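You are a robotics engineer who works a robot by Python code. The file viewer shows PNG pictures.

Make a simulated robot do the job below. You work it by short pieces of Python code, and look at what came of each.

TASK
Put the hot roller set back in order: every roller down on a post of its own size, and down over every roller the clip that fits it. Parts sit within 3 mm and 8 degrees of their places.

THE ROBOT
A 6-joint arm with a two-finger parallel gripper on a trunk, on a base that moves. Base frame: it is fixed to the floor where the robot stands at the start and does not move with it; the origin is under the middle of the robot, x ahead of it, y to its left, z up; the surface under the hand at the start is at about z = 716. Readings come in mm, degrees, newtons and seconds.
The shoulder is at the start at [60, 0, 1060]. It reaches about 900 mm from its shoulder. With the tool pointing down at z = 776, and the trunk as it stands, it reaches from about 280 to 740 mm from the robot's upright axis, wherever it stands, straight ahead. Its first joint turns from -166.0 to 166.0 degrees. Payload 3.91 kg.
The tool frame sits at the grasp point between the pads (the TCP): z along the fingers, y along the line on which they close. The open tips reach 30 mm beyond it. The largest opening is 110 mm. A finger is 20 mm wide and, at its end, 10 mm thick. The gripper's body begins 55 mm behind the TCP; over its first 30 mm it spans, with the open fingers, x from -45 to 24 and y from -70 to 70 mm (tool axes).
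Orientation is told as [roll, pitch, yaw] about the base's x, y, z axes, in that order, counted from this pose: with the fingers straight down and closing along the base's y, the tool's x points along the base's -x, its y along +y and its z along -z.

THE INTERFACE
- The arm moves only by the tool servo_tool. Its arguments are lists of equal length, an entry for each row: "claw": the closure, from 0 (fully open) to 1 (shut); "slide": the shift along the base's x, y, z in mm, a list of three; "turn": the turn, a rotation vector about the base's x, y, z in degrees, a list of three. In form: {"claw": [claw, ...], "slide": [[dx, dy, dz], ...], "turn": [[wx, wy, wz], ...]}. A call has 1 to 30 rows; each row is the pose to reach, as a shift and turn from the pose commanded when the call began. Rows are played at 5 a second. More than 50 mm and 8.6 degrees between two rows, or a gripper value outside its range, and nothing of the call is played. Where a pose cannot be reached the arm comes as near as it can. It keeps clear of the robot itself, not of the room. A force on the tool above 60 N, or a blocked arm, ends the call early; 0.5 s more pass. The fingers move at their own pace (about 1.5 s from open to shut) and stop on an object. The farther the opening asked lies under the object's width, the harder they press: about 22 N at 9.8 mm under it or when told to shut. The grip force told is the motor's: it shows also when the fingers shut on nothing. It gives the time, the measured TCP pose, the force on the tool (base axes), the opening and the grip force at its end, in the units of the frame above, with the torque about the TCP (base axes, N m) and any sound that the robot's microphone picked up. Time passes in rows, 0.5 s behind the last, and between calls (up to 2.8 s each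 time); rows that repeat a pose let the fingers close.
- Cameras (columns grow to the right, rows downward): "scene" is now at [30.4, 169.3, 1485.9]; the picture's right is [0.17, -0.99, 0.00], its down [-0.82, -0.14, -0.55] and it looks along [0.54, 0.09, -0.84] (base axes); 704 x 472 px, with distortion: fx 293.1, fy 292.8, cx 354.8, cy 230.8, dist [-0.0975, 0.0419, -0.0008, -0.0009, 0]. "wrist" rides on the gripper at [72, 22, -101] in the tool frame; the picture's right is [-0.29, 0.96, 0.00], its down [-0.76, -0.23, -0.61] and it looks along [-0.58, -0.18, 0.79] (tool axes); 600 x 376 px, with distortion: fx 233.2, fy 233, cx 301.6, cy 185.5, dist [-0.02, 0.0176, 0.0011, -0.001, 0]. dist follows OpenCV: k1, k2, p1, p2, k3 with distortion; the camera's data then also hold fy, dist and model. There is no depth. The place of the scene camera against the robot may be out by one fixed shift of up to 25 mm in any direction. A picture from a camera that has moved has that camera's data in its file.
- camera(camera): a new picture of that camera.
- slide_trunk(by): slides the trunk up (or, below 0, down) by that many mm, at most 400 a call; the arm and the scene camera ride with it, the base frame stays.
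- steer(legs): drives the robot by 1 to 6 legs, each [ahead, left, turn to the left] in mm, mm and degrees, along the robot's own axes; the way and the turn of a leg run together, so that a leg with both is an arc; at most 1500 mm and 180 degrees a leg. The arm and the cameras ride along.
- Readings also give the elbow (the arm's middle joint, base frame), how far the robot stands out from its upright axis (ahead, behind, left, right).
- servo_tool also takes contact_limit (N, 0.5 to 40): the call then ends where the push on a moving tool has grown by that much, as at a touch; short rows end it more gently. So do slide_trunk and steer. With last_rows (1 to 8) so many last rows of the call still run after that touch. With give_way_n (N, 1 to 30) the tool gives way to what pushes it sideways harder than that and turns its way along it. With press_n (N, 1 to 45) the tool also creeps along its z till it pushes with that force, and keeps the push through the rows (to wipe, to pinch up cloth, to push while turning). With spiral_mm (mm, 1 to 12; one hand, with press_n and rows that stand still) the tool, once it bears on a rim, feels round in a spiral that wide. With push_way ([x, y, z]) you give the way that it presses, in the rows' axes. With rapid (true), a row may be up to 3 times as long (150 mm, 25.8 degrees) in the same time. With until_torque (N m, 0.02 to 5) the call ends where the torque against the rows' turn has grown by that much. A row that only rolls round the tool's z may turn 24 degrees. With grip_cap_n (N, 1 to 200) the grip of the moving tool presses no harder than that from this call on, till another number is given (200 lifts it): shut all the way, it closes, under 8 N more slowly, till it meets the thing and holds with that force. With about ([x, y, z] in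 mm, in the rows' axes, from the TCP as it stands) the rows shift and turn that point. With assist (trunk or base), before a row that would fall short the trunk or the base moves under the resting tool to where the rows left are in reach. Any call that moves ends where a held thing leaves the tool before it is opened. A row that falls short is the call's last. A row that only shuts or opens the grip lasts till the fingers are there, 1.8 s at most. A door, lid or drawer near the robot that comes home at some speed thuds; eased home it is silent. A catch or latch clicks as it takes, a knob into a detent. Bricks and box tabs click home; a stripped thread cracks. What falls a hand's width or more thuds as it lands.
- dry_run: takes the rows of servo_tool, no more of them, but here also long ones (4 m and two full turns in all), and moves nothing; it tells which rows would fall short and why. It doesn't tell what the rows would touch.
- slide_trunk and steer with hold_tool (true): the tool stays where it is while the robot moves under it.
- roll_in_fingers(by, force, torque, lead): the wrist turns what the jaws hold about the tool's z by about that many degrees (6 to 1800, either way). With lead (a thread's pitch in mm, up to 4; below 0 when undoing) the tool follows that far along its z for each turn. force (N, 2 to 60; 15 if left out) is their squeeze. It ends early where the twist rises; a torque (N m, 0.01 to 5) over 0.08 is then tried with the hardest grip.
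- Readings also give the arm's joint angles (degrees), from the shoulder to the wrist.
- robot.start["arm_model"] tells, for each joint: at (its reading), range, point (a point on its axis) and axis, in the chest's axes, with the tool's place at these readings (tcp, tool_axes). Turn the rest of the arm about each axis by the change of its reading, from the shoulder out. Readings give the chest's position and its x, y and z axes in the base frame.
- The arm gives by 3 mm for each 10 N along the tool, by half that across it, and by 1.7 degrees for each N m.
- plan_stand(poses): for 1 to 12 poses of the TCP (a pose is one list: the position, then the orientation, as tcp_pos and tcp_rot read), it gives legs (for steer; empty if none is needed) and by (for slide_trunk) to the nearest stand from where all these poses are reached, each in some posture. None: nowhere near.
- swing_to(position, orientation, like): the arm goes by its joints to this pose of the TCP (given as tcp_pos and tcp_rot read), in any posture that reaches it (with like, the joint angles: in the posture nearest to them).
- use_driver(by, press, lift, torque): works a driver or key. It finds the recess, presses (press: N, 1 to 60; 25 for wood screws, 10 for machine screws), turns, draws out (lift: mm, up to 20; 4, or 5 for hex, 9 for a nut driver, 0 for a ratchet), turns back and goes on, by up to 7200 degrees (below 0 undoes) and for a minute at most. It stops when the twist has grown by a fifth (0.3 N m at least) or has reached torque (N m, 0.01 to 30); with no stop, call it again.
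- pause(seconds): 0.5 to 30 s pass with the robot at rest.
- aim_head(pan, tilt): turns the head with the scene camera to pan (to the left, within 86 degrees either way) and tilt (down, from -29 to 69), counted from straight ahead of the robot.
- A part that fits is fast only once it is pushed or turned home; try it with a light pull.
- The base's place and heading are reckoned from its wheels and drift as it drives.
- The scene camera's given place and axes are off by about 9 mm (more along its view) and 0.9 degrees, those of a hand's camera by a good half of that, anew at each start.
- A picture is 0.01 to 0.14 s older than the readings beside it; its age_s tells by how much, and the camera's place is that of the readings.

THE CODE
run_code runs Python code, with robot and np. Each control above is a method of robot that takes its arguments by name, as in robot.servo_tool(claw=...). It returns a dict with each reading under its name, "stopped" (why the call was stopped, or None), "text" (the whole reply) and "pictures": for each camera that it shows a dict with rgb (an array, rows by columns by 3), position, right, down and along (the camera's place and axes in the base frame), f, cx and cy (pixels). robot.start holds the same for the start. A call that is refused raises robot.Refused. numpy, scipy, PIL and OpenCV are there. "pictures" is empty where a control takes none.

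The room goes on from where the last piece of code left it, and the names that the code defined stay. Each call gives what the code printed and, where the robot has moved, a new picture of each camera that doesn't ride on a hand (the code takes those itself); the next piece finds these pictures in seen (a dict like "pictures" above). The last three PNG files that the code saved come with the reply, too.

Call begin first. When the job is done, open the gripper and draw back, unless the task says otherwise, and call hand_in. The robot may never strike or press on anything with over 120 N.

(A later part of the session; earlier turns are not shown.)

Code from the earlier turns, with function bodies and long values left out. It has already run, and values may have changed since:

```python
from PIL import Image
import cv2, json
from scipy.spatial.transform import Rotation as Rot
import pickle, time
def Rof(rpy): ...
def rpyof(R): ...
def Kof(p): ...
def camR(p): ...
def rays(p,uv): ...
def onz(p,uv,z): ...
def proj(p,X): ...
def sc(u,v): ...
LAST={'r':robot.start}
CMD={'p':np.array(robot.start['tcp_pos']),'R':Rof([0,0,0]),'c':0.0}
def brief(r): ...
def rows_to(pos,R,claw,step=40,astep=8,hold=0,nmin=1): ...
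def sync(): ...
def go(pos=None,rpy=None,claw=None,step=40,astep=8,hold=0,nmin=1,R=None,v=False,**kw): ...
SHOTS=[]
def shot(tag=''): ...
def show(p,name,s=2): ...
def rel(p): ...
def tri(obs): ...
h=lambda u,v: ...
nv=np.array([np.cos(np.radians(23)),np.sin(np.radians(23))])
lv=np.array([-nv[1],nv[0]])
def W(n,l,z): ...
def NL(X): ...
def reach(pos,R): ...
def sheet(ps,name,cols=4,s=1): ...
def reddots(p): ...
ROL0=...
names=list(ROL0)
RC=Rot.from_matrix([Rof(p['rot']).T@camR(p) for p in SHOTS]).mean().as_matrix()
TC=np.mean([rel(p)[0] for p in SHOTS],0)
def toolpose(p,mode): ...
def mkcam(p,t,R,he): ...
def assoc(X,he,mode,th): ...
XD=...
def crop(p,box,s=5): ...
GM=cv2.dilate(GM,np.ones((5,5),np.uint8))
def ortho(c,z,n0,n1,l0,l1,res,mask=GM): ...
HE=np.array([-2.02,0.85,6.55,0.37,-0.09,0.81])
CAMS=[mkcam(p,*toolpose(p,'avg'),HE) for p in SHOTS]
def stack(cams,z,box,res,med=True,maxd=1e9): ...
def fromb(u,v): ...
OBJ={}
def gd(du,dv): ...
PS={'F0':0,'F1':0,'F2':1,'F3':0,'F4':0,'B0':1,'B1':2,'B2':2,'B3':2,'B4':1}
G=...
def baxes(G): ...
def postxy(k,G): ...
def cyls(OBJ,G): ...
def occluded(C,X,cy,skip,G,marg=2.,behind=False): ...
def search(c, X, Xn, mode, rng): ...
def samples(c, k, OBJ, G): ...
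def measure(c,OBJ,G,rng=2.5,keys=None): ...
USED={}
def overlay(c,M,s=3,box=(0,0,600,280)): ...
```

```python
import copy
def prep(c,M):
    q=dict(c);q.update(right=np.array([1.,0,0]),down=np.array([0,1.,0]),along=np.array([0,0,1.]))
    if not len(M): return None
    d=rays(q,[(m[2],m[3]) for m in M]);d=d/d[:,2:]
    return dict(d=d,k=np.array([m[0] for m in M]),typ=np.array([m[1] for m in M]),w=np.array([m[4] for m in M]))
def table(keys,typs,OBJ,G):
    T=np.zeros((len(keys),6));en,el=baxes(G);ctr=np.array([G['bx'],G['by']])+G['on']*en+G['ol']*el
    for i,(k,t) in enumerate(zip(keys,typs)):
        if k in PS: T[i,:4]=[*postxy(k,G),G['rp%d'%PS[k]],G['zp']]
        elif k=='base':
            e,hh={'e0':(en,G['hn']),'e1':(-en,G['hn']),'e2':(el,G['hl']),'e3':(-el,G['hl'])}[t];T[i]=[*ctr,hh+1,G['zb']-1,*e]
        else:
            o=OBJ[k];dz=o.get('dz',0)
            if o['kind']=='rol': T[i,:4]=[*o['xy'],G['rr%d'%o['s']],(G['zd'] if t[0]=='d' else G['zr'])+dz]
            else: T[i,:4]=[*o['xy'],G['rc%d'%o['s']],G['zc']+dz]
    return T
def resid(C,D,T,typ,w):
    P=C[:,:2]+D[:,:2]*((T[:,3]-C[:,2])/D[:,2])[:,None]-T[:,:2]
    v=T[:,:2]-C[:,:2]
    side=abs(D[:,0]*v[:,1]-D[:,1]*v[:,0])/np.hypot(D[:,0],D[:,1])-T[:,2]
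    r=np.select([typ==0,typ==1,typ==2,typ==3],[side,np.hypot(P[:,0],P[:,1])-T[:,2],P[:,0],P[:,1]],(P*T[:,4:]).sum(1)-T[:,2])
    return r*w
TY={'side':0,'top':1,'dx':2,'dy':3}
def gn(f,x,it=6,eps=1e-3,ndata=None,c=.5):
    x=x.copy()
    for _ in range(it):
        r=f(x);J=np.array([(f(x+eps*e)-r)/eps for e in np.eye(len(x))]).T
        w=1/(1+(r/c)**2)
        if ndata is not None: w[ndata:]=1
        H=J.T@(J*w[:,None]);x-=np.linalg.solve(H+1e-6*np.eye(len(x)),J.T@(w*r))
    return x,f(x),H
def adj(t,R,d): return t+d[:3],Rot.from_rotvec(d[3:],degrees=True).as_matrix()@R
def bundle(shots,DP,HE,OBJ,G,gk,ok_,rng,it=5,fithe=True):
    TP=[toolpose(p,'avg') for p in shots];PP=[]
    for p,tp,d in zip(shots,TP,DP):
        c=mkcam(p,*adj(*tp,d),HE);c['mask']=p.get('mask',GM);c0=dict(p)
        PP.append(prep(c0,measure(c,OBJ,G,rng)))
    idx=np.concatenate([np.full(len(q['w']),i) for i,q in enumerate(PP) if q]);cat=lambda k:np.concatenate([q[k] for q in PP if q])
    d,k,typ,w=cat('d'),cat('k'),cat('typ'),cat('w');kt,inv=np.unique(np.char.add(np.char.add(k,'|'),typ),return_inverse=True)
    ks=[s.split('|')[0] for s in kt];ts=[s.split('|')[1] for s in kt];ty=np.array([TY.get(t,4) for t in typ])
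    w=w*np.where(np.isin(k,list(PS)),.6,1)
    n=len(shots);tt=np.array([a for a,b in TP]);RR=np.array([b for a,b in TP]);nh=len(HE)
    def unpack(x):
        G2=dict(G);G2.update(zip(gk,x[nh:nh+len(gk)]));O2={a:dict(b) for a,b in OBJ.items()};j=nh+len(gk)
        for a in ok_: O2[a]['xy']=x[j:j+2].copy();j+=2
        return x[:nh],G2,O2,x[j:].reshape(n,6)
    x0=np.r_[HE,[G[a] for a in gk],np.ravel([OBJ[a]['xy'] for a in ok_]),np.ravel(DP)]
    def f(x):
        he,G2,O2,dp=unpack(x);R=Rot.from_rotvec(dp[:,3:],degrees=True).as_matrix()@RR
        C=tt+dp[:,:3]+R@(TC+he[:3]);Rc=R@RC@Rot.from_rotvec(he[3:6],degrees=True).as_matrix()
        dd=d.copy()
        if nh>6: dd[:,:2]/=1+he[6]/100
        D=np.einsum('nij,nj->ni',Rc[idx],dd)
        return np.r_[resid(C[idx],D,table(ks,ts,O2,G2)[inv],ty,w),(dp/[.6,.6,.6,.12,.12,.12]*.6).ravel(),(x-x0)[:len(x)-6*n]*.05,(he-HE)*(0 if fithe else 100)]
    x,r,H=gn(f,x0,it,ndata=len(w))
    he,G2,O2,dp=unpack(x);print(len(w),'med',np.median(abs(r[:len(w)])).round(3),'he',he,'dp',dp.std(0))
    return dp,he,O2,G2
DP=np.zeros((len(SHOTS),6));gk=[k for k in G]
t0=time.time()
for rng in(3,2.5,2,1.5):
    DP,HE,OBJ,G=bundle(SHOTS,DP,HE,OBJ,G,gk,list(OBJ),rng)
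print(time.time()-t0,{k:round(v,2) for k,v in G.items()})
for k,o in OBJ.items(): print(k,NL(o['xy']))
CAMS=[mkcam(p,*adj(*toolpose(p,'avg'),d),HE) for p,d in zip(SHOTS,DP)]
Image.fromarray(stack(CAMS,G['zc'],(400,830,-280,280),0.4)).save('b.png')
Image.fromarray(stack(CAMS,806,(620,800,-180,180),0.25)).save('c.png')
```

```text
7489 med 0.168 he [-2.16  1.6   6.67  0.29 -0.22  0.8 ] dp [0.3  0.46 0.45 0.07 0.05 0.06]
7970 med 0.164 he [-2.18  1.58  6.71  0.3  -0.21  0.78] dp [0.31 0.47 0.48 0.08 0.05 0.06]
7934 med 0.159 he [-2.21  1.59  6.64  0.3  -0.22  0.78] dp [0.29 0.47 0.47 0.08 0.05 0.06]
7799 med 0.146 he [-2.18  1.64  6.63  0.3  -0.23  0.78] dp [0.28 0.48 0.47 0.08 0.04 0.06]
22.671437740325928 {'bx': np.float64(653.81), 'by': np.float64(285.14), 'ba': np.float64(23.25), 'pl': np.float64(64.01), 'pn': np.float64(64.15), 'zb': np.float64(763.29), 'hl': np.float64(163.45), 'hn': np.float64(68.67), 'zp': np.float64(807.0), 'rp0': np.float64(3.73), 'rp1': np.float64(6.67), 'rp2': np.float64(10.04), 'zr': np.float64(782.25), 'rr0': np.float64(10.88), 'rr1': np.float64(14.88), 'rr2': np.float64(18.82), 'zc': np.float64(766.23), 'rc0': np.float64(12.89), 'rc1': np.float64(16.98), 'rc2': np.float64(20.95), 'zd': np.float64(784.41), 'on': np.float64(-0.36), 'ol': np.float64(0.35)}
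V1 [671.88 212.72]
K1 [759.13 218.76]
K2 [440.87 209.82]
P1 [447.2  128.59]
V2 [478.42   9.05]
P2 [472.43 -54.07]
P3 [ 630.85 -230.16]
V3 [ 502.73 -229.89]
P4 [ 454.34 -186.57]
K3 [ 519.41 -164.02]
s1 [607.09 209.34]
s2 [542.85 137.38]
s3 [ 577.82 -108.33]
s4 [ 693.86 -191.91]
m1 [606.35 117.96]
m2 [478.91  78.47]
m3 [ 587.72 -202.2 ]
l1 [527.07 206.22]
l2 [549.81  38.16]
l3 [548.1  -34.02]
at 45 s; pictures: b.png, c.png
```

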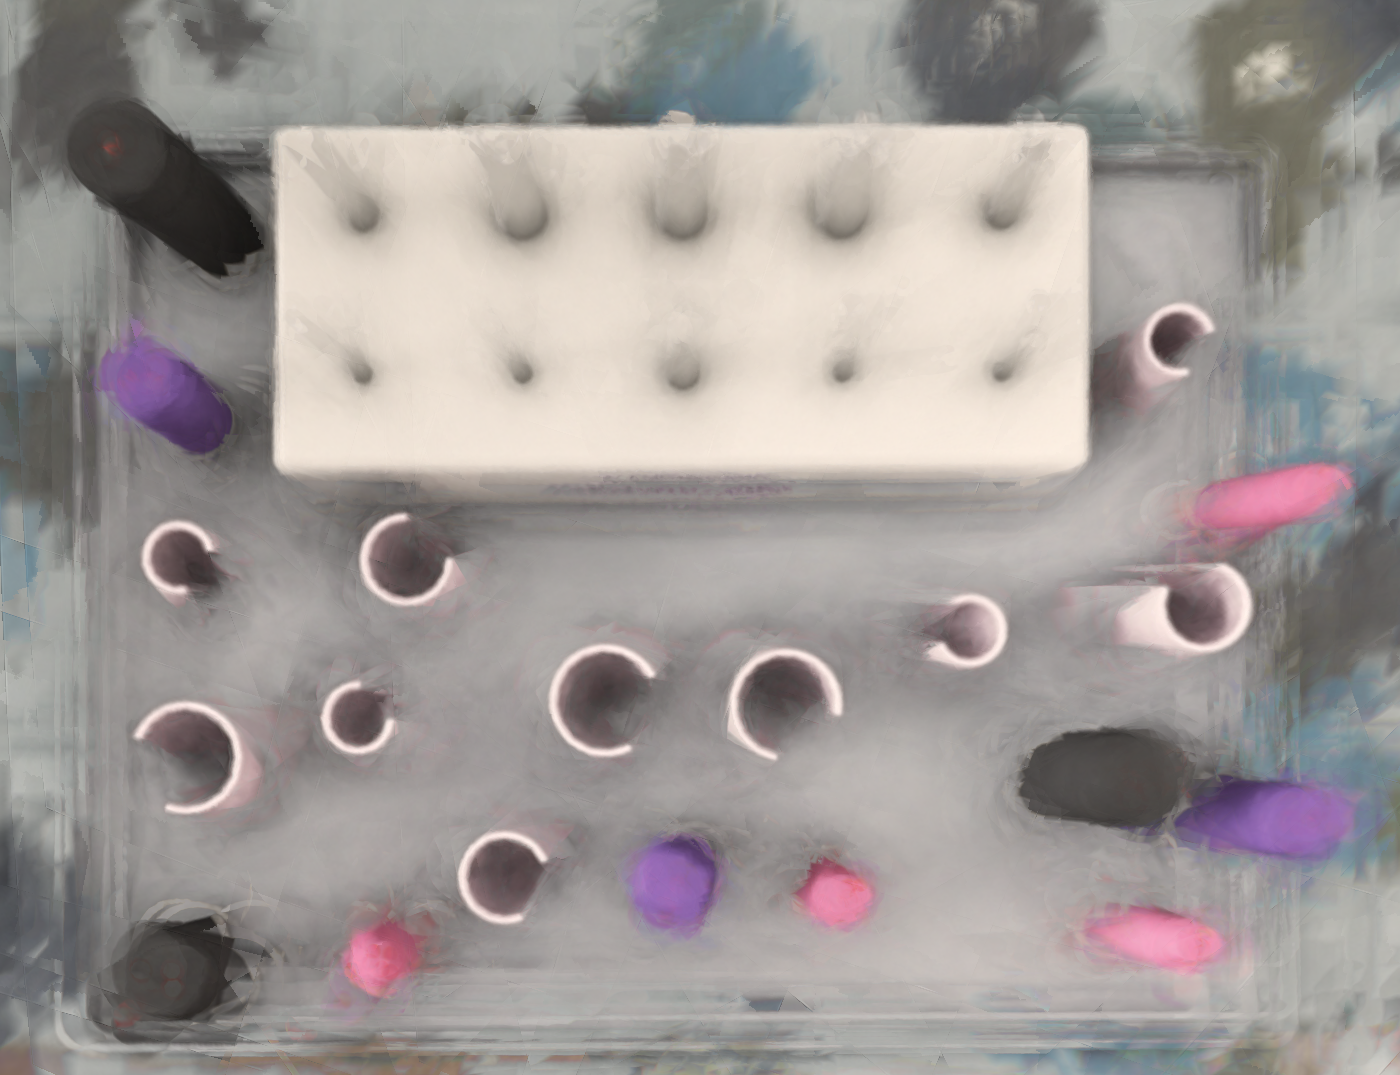

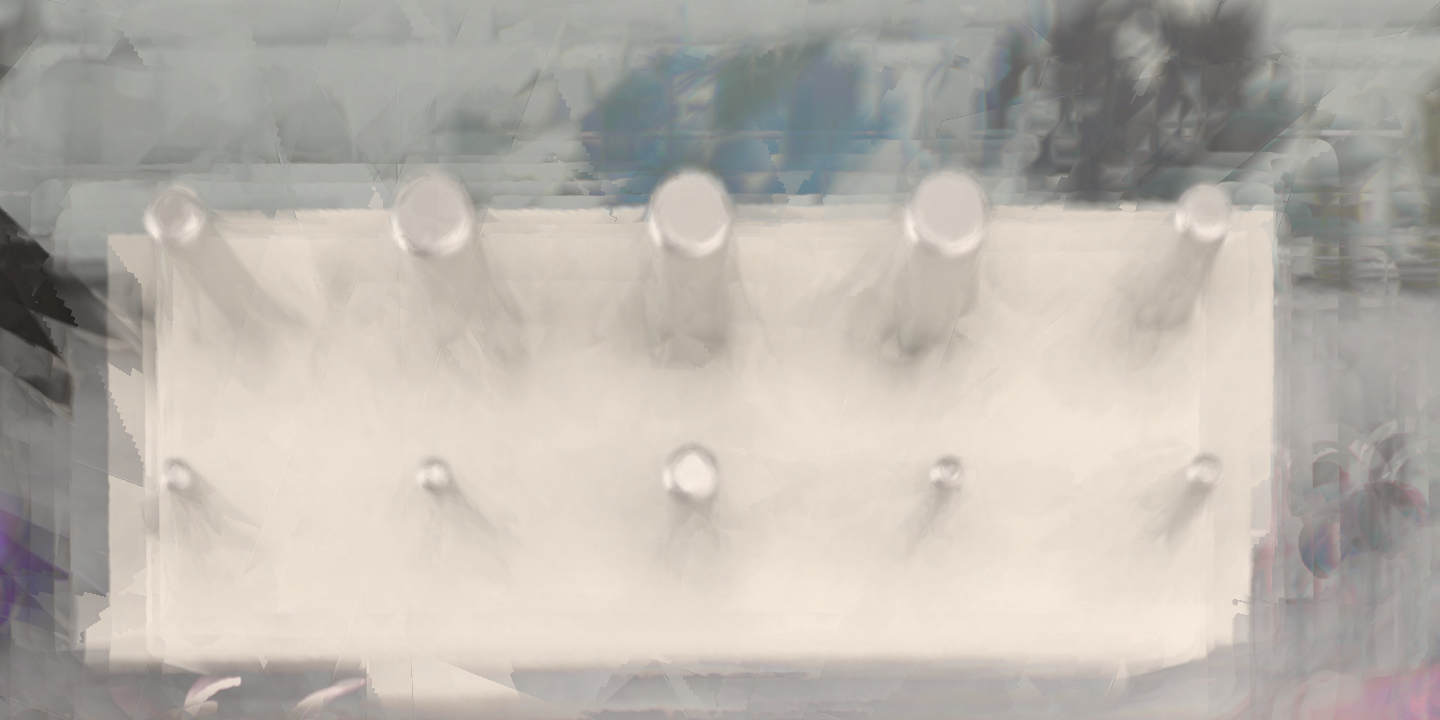

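```python
E=np.array([np.r_[c['t']-p['cmd'][0],Rot.from_matrix(c['R']@p['cmd'][1].T).as_rotvec(degrees=True)] for c,p in zip(CAMS,SHOTS)])
print(E,E.mean(0),E.std(0))
for k,o in OBJ.items():
    if o['kind']!='clip':continue
    a=np.radians(np.arange(0,360,2.));r=G['rc%d'%o['s']];v=[]
    for c in CAMS:
        X=np.c_[o['xy'][0]+r*np.cos(a),o['xy'][1]+r*np.sin(a),0*a+G['zc']];uv=proj(c,X).astype(np.float32)
        if uv.min()<3 or uv[:,0].max()>596 or uv[:,1].max()>372 or GM[uv[:,1].astype(int),uv[:,0].astype(int)].any():continue
        v.append(cv2.remap(c['rgb'].mean(2).astype(np.float32),uv[None,:,0],uv[None,:,1],cv2.INTER_LINEAR)[0])
    m=np.median(v,0);gap=m<(np.percentile(m,10)+np.percentile(m,60))/2+8
    g=np.degrees(np.arctan2(np.sin(a[gap]).sum(),np.cos(a[gap]).sum()));print(k,len(v),round(o['g']),round(g),gap.sum()*2);o['g']=g
ims=[]
for z in(717,719,721,723,725):
    ims.append(np.hstack([stack([c for c in CAMS if np.linalg.norm(c['position'][:2]-OBJ[k]['xy'])<130],z,(NL(OBJ[k]['xy'])[0]-30,NL(OBJ[k]['xy'])[0]+30,NL(OBJ[k]['xy'])[1]-30,NL(OBJ[k]['xy'])[1]+30),.25)[:240,:240] for k in('V2','P2','K3','P1')]))
Image.fromarray(np.vstack(ims)).save('a.png')
```

```text
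[[-0.26 -2.72  0.05 -0.11  0.15  0.01]
 [ 0.12 -2.27  0.1  -0.06 -0.05  0.14]
 [ 0.45 -3.6   0.08  0.14  0.    0.05]
 [ 0.27 -2.66 -1.82 -0.26 -0.07 -0.14]
 [ 0.71 -1.65 -0.45 -0.08 -0.13 -0.05]
 [-0.77 -1.92 -0.66 -0.11 -0.13 -0.05]
 [-1.46 -2.05 -0.83 -0.21  0.11 -0.07]
 [-0.31 -3.   -0.56 -0.4   0.07 -0.04]
 [-0.22 -1.1   1.36 -0.39  0.11  0.02]
 [ 0.51 -2.25  1.23 -0.2   0.09 -0.02]
 [-3.2  -2.13  1.04 -0.17  0.2  -0.03]
 [-1.13 -4.02 -0.33 -0.28  0.19 -0.04]
 [-0.49 -2.34  0.    0.1  -0.05  0.1 ]
 [-1.23 -1.73 -0.07 -0.1   0.23 -0.25]
 [-2.23 -1.61 -0.13  0.16  0.17 -0.12]
 [-2.03 -0.98  1.2  -0.08 -0.11 -0.16]
 [-2.2  -2.62 -0.73 -0.02 -0.04  0.22]
 [-1.7  -1.2   1.06 -0.15 -0.17  0.25]
 [ 0.31 -1.65  0.86  0.28 -0.32  0.08]
 [-0.21 -1.44  0.2   0.06 -0.04  0.04]
 [-0.89 -1.2  -0.18 -0.25  0.04 -0.02]
 [ 0.75 -2.58 -2.13 -0.03  0.16 -0.03]
 [ 1.69 -3.34  0.42  0.01  0.24  0.01]
 [ 0.19 -1.47  0.99  0.08  0.12  0.11]
 [-1.68  0.19  1.37  0.02 -0.17 -0.04]
 [ 0.82 -2.84  0.31  0.19  0.16  0.23]
 [ 0.34 -1.5   1.34 -0.1   0.29 -0.33]] [-0.51 -2.06  0.14 -0.07  0.04 -0.  ] [1.14 0.89 0.91 0.17 0.15 0.13]
s1 7 -102 -100 82
s2 9 -17 -25 88
s3 16 91 96 78
s4 11 -112 -96 90
m1 11 -28 -21 88
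m2 12 -94 -87 88
m3 13 78 48 82
l1 7 140 135 92
l2 16 -89 -83 88
l3 16 -130 -122 90
at 45 s; pictures: a.png
```

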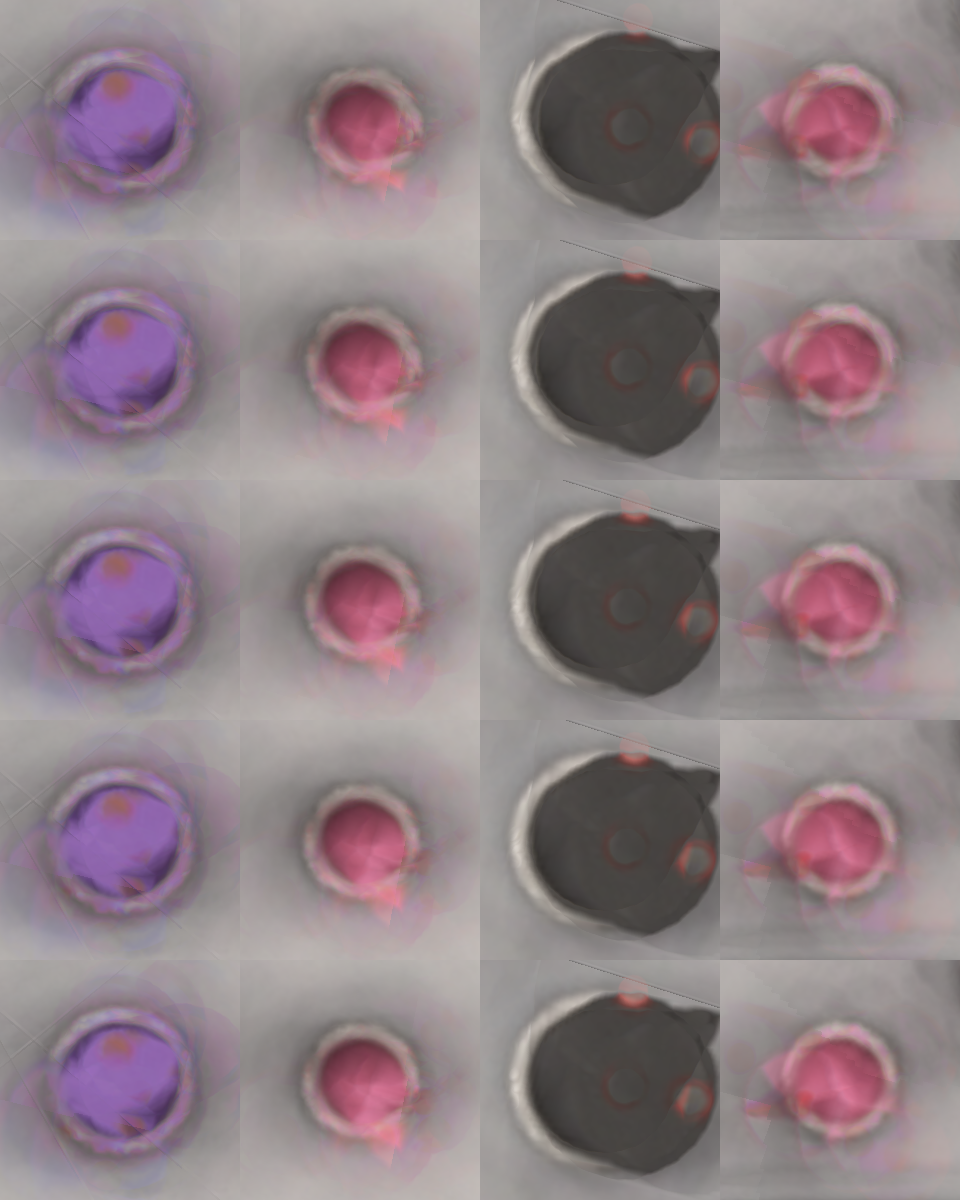

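```python
CMD['p']=CMD['p']+[-0.5,-2.06,0.14]
OBJ['m3']['g']=65
go(W(690,7,930),[0,0,23])
def toolcam(p): return mkcam(p,np.zeros(3),np.eye(3),HE)
ims=[];FS=[]
for g in(110,60,30,0):
    r=go(claw=1-g/110,hold=2,v=True);p=shot('fing');FS.append(p);c=toolcam(p);im=crop(p,(130,80,560,300),3.2).copy();gg=r['finger_gap']/2
    for sy in(-1,1):
        for a,b in(((10,0,30),(10,0,-55)),((-10,0,30),(-10,0,-55)),((10,0,30),(-10,0,30)),((10,0,30),(10,10,30)),((10,10,30),(10,10,-55)),((10,0,10),(10,10,10)),((10,0,0),(10,20,0)),((10,20,0),(10,20,-55))):
            P=np.array([a,b],float);P[:,1]=(P[:,1]+gg)*sy;uv=(proj(c,P)-[130,80]+.5)*3.2
            cv2.line(im,tuple(uv[0].round().astype(int)),tuple(uv[1].round().astype(int)),(255,0,0),1)
    ims.append(im)
Image.fromarray(np.vstack(ims[:2])).save('a.png');Image.fromarray(np.vstack(ims[2:])).save('b.png')
```

```text
t=46.5 pos=[634.0, 275.1, 931.1] rot=[-0.1, 0.0, 23.0] F=[0.4, -0.2, 0.1] T=[0.04, -0.02, 0.02] gap=110.0 ff=0.1 stop=None
t=47.9 pos=[633.1, 276.1, 930.7] rot=[-0.2, 0.2, 23.0] F=[0.4, -0.7, 0.4] T=[0.02, 0.02, 0.0] gap=59.9 ff=0.0 stop=None
t=49.1 pos=[633.2, 276.0, 930.5] rot=[-0.3, -0.1, 23.0] F=[0.0, 0.2, -0.6] T=[-0.01, -0.03, 0.0] gap=30.2 ff=0.0 stop=None
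t=50.3 pos=[633.4, 275.9, 930.2] rot=[-0.4, 0.0, 23.0] F=[0.3, -0.4, 0.3] T=[0.01, 0.01, 0.01] gap=0.0 ff=15.9 stop=None
at 50 s; pictures: scene, a.png, b.png
```

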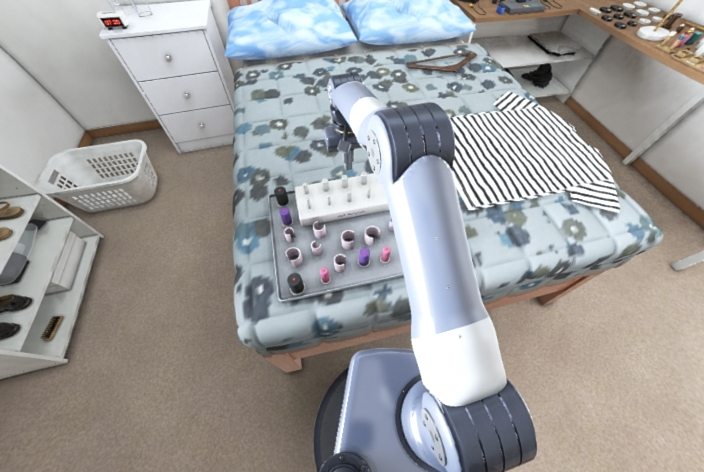

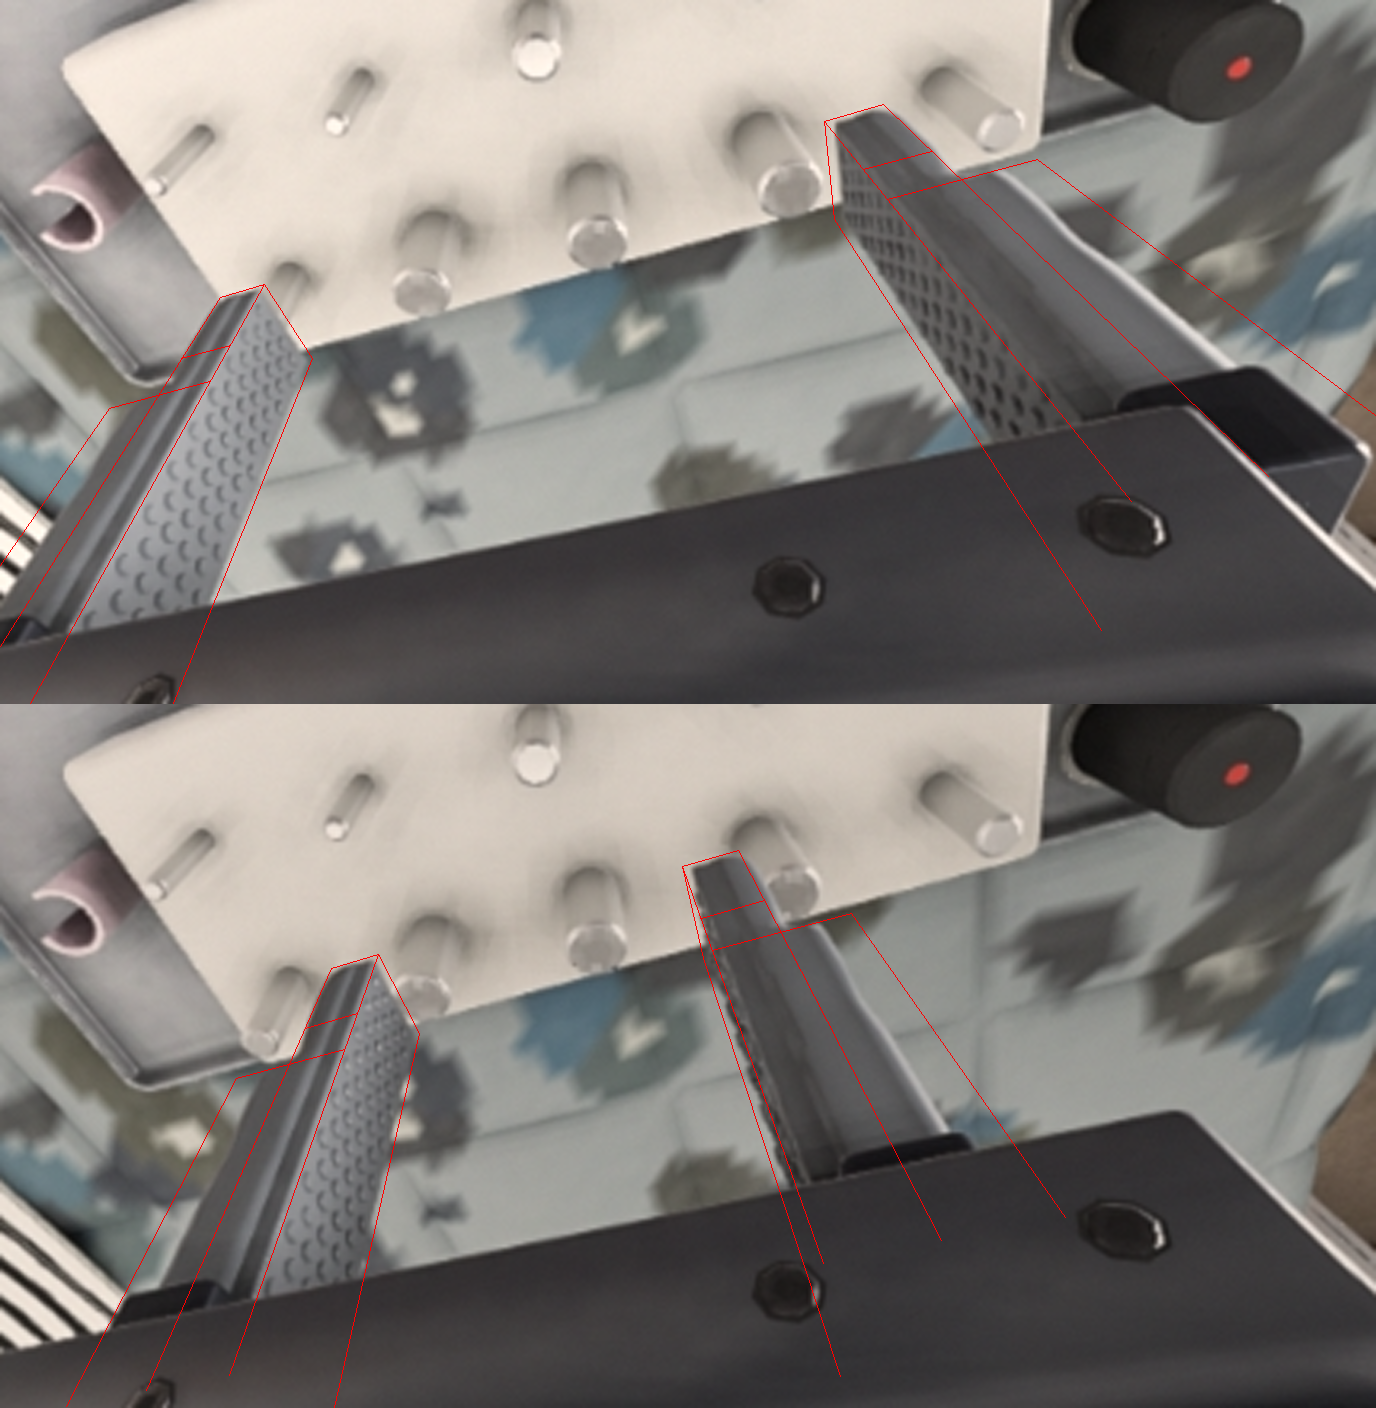

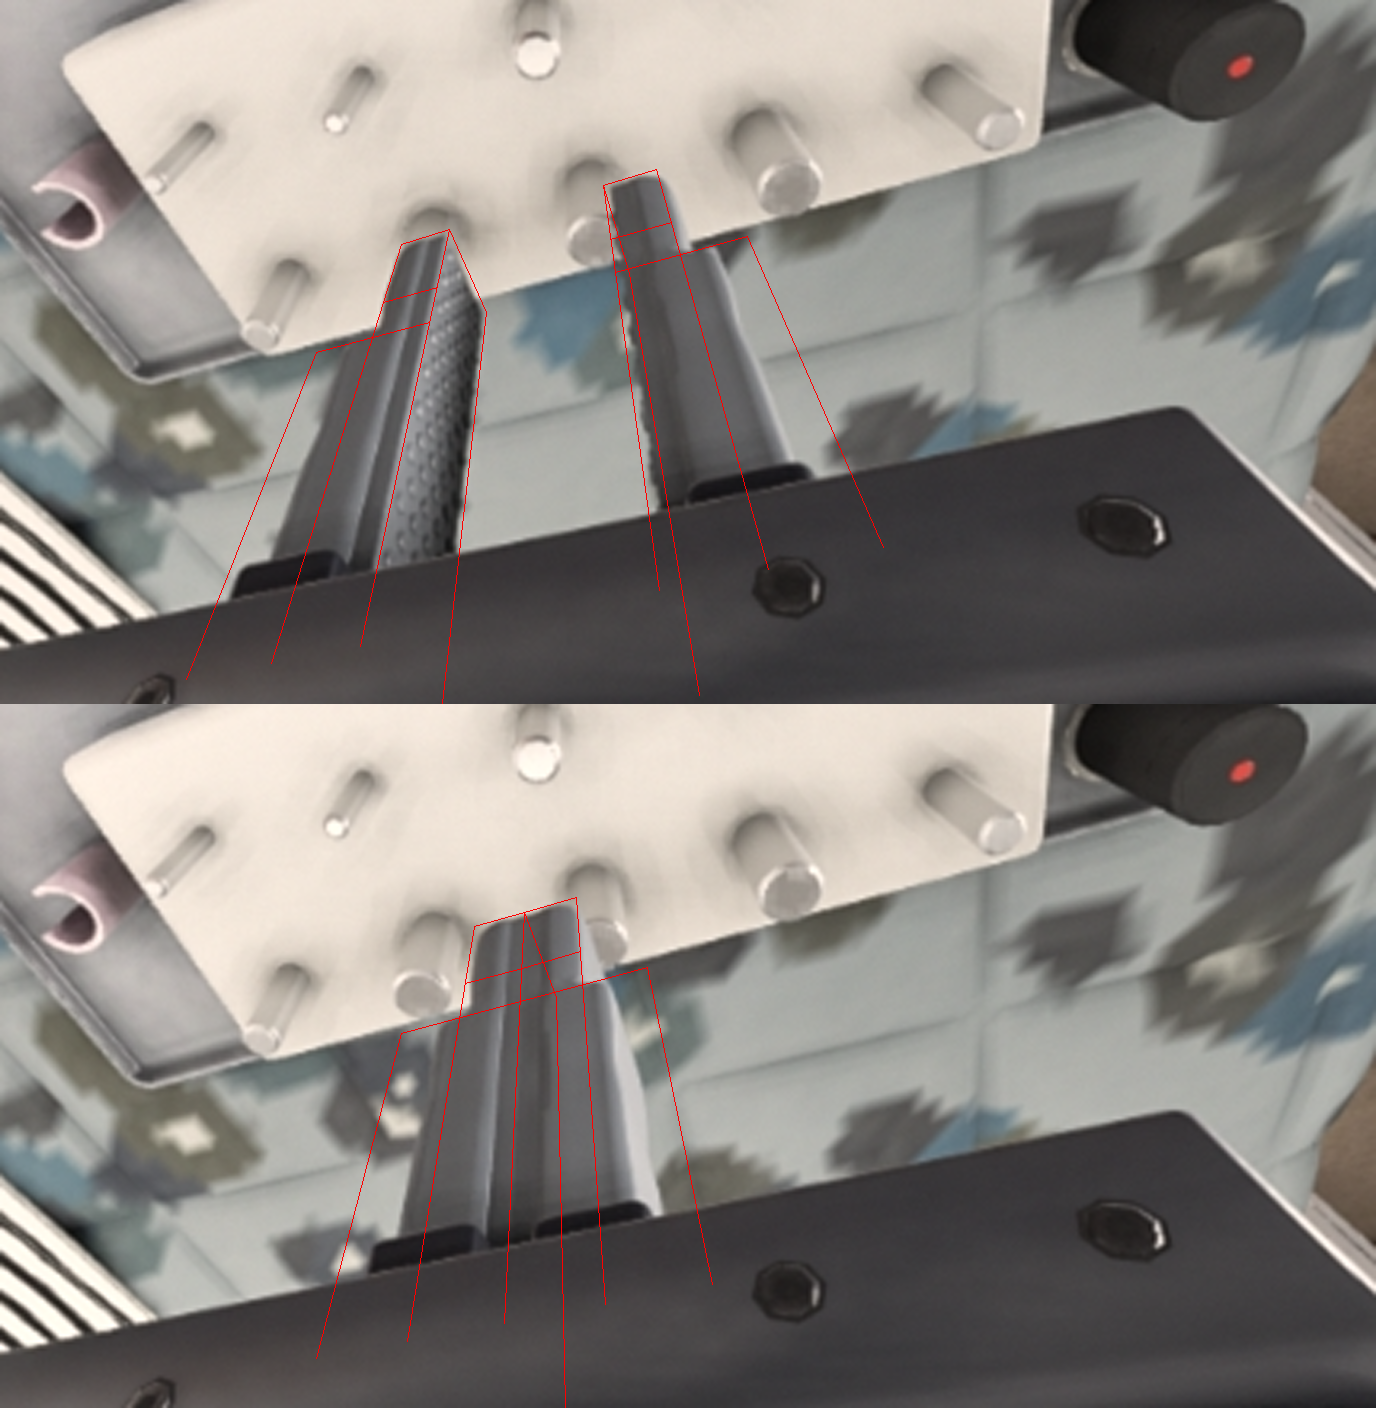

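```python
import itertools
G['zd']=784.2;G['zr']=782.6;ZT=783.5;Z0=719.5
BODY=np.zeros((376,600),np.uint8)
cv2.fillPoly(BODY,[np.array([(46,376),(46,362),(104,283),(500,203),(592,286),(600,310),(600,376)])],1)
def box(x,y,z): return np.array(list(itertools.product(x,y,z)),float)
def ring(r,z,n=36): a=np.arange(n)*2*np.pi/n;return np.c_[r*np.cos(a),r*np.sin(a),0*a+z]
HELD={}
def gmask(p,held=True):
    m=BODY.copy();c=toolcam(p);g=p['gap']/2
    parts=[]
    for s in(-1,1):
        parts+=[box((-10,10),(s*g,s*(g+11)),(30,-50)),box((-10,10),(s*g,s*(g+16)),(2,-50)),box((-12,13),(s*(g+3),s*(g+20)),(-40,-55))]
    if held and HELD:
        parts.append(np.vstack([ring(HELD['r']+1,0),ring(HELD['r']+1,HELD['h'])])@HELD['R'].T+HELD['p'])
        parts.append(np.vstack([ring(HELD['r']+4.5,0),ring(HELD['r']+4.5,3)])@HELD['R'].T+HELD['p'])
    for P in parts: cv2.fillConvexPoly(m,cv2.convexHull(proj(c,P).round().astype(np.int32)),1)
    return cv2.dilate(m,np.ones((7,7),np.uint8))
def locate(p,free=(),rngs=(3,2,1.5),verbose=False):
    p['mask']=gmask(p);tp=toolpose(p,'avg');x=np.zeros(6+2*len(free));O={a:dict(b) for a,b in OBJ.items()};dots=reddots(p)
    for rng in rngs:
        for j,a in enumerate(free): O[a]['xy']=OBJ[a]['xy']+x[6+2*j:8+2*j]
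        c=mkcam(p,*adj(*tp,x[:6]),HE);c['mask']=p['mask'];c['dots']=dots;M=measure(c,O,G,rng);q=prep(p,M)
        if q is None: break
        for a in free: O[a]['xy']=OBJ[a]['xy']
        T0=table(q['k'],q['typ'],O,G);ty=np.array([TY.get(t,4) for t in q['typ']]);w=q['w']*np.where(np.isin(q['k'],list(PS)),.6,1)
        def f(x):
            c=mkcam(p,*adj(*tp,x[:6]),HE);T=T0.copy()
            for j,a in enumerate(free): T[q['k']==a,:2]+=x[6+2*j:8+2*j]
            return np.r_[resid(np.tile(c['position'],(len(w),1)),q['d']@camR(c).T,T,ty,w),x[:6]/[.6,.6,.6,.1,.1,.1]*.6,x[6:]*.1]
        x,r,H=gn(f,x,5,ndata=len(w))
    c=mkcam(p,*adj(*tp,x[:6]),HE);c['mask']=p['mask'];c['M']=M;c['dots']=dots;c['free']={a:OBJ[a]['xy']+x[6+2*j:8+2*j] for j,a in enumerate(free)};p['c']=c
    if verbose and q is not None: print('  loc n',len(w),'med',np.median(abs(r[:len(w)])).round(2),'d',x[:6],'free',x[6:],'true-cmd',c['t']-p['cmd'][0],Rot.from_matrix(c['R']@p['cmd'][1].T).as_rotvec(degrees=True))
    return c
def grid(x,y,z,d=3.):
    f=lambda a:np.linspace(a[0],a[1],max(2,int(abs(a[1]-a[0])/d)+1))
    return np.array(list(itertools.product(f(x),f(y),f(z))))
def handpts(gap):
    g=gap/2;F=[]
    for s in(-1,1): F+=[grid((-10,10),(s*g,s*(g+10.5)),(30,0)),grid((-10,10),(s*g,s*(g+15.5)),(0,-40)),grid((-12,12),(s*g,s*(g+19)),(-40,-55))]
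    return np.vstack(F),np.vstack([grid((-45,24),(-70,70),(-55,-56),4),grid((-55,40),(-75,75),(-85,-86),5),grid((45,100),(-5,50),(-75,-76),4)])
def clear(t,R,gap,skip=()):
    out=[];en,el=baxes(G)
    for P in handpts(gap):
        P=P@R.T+t;best=(1e9,'')
        for k,(xy,r,z0,z1) in cyls(OBJ,G).items():
            if k in skip: continue
            d=np.hypot(np.clip(np.linalg.norm(P[:,:2]-xy,axis=1)-r-.3,0,None),np.clip(P[:,2]-z1-1,0,None)).min();best=min(best,(round(float(d),1),k))
        Q=P[:,:2]-[G['bx'],G['by']]
        d=np.sqrt(np.clip(abs(Q@en)-70,0,None)**2+np.clip(abs(Q@el)-165,0,None)**2+np.clip(P[:,2]-G['zb']-1,0,None)**2).min();out.append(min(best,(round(float(d),1),'base')))
    return out
TILT=-12
def grasp_pose(k,yaw,depth,tilt=None):
    o=OBJ[k];R=Rof([0,TILT if tilt is None else tilt,yaw]);top=(ZT if o['kind']=='rol' else G['zc'])+o.get('dz',0)
    return np.r_[o['xy'],top-depth/2]-R@[0,0,30-depth/2],R
def dia(k): o=OBJ[k];return 22+8*o['s']+(0 if o['kind']=='rol' else 6.4)
for k in OBJ:
    if OBJ[k]['kind']=='rol':
        print(k,[(y,clear(*grasp_pose(k,y,30),dia(k)+14,(k,))) for y in(23,-22,68)])
for k in('B0','B4','B2'):
    R=Rof([0,TILT,23])
    for z in(812,900): print(k,z,reach(np.r_[postxy(k,G),z]-R@[0,0,15],R)[1])
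print(reach(*grasp_pose('K1',23,30))[1]); print(reach(*grasp_pose('K1',23,30,-20))[1])
```

```text
V1 [(23, [(8.3, 'base'), (33.0, 'F0')]), (-22, [(8.9, 'base'), (47.3, 'F0')]), (68, [(11.1, 'base'), (24.9, 'F0')])]
K1 [(23, [(10.0, 'base'), (28.7, 'B0')]), (-22, [(11.7, 'base'), (40.3, 'B0')]), (68, [(13.9, 'base'), (27.7, 'F0')])]
K2 [(23, [(28.6, 'P1'), (54.8, 'P1')]), (-22, [(32.9, 'l1'), (66.2, 'P1')]), (68, [(30.7, 'l1'), (48.5, 'P1')])]
P1 [(23, [(10.4, 'm2'), (50.4, 'K2')]), (-22, [(27.0, 'm2'), (48.6, 'K2')]), (68, [(11.3, 'm2'), (56.3, 'V2')])]
V2 [(23, [(14.4, 'P2'), (51.7, 'P2')]), (-22, [(19.9, 'l2'), (52.4, 'P1')]), (68, [(21.7, 'm2'), (48.4, 'P2')])]
P2 [(23, [(14.5, 'V2'), (53.4, 'V2')]), (-22, [(15.6, 'V2'), (48.4, 'V2')]), (68, [(22.7, 'V2'), (53.3, 'K3')])]
P3 [(23, [(14.6, 'm3'), (52.1, 'K3')]), (-22, [(22.2, 'm3'), (45.9, 'F4')]), (68, [(3.5, 'm3'), (60.8, 'K3')])]
V3 [(23, [(11.1, 'K3'), (48.4, 'P4')]), (-22, [(10.7, 'K3'), (48.4, 'K3')]), (68, [(16.2, 'P4'), (52.2, 'P4')])]
P4 [(23, [(23.3, 'V3'), (62.2, 'V3')]), (-22, [(17.8, 'K3'), (57.5, 'K3')]), (68, [(16.2, 'V3'), (52.8, 'V3')])]
K3 [(23, [(9.4, 'V3'), (48.8, 'V3')]), (-22, [(15.1, 'P4'), (48.4, 'P4')]), (68, [(21.4, 'm3'), (48.7, 'V3')])]
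B0 812 every row is in reach
B0 900 every row is in reach
B4 812 every row is in reach
B4 900 every row is in reach
B2 812 every row is in reach
B2 900 every row is in reach
would fall short: row 1 (row 1: joint 3 at its end (1 is at the shoulder); short by 10.0 mm and 0.0 degrees; the last pose is in reach with the trunk moved by -50.0 mm; with assist the robot looks for a place from which the rows are in reach)
every row is in reach
at 50 s; pictures: scene
```

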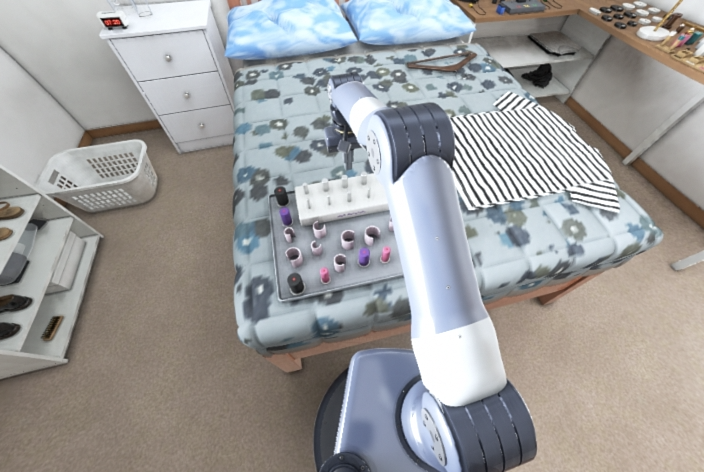

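```python
ZSAFE=905
def travel(t,R,claw=None,zs=ZSAFE):
    if CMD['p'][2]<zs-1: go(np.r_[CMD['p'][:2],zs],step=30)
    ok,tx=reach(np.r_[t[:2],max(zs,t[2])],R);assert ok,tx
    r=go(np.r_[t[:2],max(zs,t[2])],R=R,claw=claw,step=35,astep=7);assert not r['stopped']
def approach(k,yaw,depth=30,tilt=None,extra=14):
    t,R=grasp_pose(k,yaw,depth,tilt);g=dia(k)+extra
    cl=clear(t,R,g,(k,));print('approach',k,'clear',cl);assert cl[0][0]>2.5 and cl[1][0]>6
    ok,tx=reach(t,R);assert ok,tx
    travel(t,R,1-g/110)
    up=np.array([0,0,depth+14.])
    r=go(t+up,step=20,hold=1);assert not r['stopped']
    c=locate(shot(k),[k],verbose=True);OBJ[k]['xy']=c['free'][k]
    t,R=grasp_pose(k,yaw,depth,tilt)
    e=t+up-c['t'];assert np.linalg.norm(e)<8,e
    Rc=R@c['R'].T@CMD['R'] if np.linalg.norm(Rot.from_matrix(R@c['R'].T).as_rotvec(degrees=True))>.35 else CMD['R']
    r=go(CMD['p']+e-up,R=Rc,step=5,contact_limit=4);assert not r['stopped']
    c=locate(shot(k),[k],verbose=True);e=t-c['t'];e[:2]+=c['free'][k]-OBJ[k]['xy'];print('  err tool',R.T@e)
    return c,e
c,e=approach('K3',23)
Image.fromarray(overlay(c,c['M'])).save('a.png')
```

```text
approach K3 clear [(9.4, 'V3'), (48.8, 'V3')]
  loc n 143 med 0.27 d [ 0.65 -0.3   0.78 -0.16  0.05 -0.03] free [-0.88  1.09] true-cmd [ 0.81  1.22 -0.37] [-0.15  0.36  0.1 ]
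t=56.6 pos=[538.6, 52.5, 787.1] rot=[0.0, -12.2, 23.1] F=[0.9, -0.7, -0.1] T=[-0.02, -0.02, 0.0] gap=52.1 ff=0.0 stop=stopped in row 9: the force on the tool changed by as much as was asked; the commanded pose now lies on the row's line, as far along as the tool got
Traceback (most recent call last):
  File "code15", line 21, in <module>
    c,e=approach('K3',23)
        ~~~~~~~~^^^^^^^^^
  File "code15", line 18, in approach
    r=go(CMD['p']+e-up,R=Rc,step=5,contact_limit=4);assert not r['stopped']
                                                           ^^^^^^^^^^^^^^^^
AssertionError
at 57 s; pictures: scene
```

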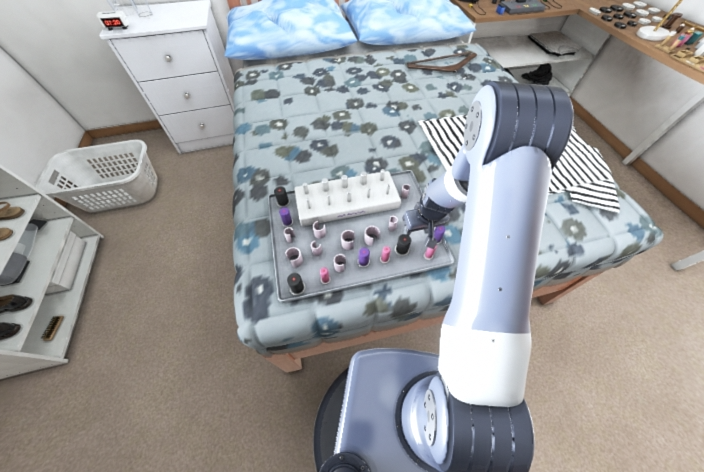

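```python
p0=SHOTS[-1];p=shot('after')
Image.fromarray(overlay(p0['c'],p0['c']['M'])).save('a.png');show(p,'b.png',2.5)
Image.fromarray(crop(seen['scene'],(350,170,480,290),8)).save('c.png')
print(CMD,grasp_pose('K3',23,30)[0],OBJ['K3'],LAST['r']['text'])
```

```text
{'p': array([538.6,  52.5, 787.1]), 'R': array([[-0.9 , -0.39,  0.19],
       [-0.38,  0.92,  0.08],
       [-0.21,  0.  , -0.98]]), 'c': 0.5272727272727273} [538.46  51.84 783.17] {'kind': 'rol', 's': 2, 'xy': array([541.33,  53.06]), 'z0': 718.0} time_s: 56.6
tcp_pos: [538.6, 52.5, 787.1]
tcp_rot: [0.0, -12.2, 23.1]
force: [0.9, -0.7, -0.1]
torque: [-0.02, -0.02, 0.0]
finger_gap: 52.1
finger_force: 0.0
joint angles: [-4.4, 56.1, 0.0, 91.8, 11.0, 20.8, -28.5]
elbow: [343.9, 23.9, 1290.4]
joints allow a turn about the tool's z of: [200.0, -140.0]
trunk travel left (down, up): [-500.0, 90.0]
robot x, y, heading: [-0.9, -1.4, -0.1]
stands out: [573.0, 296.0, 296.0, 296.0]
chest position: [0.9, 0.4, 1060.6]
chest axes: [[1.0, 0.0, -0.001], [0.0, 1.0, -0.0006], [0.001, 0.0006, 1.0]]
head pan, tilt: [9.9, 56.8]
stopped in row 9: the force on the tool changed by as much as was asked; the commanded pose now lies on the row's line, as far along as the tool got
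at 57 s; pictures: a.png, b.png, c.png
```

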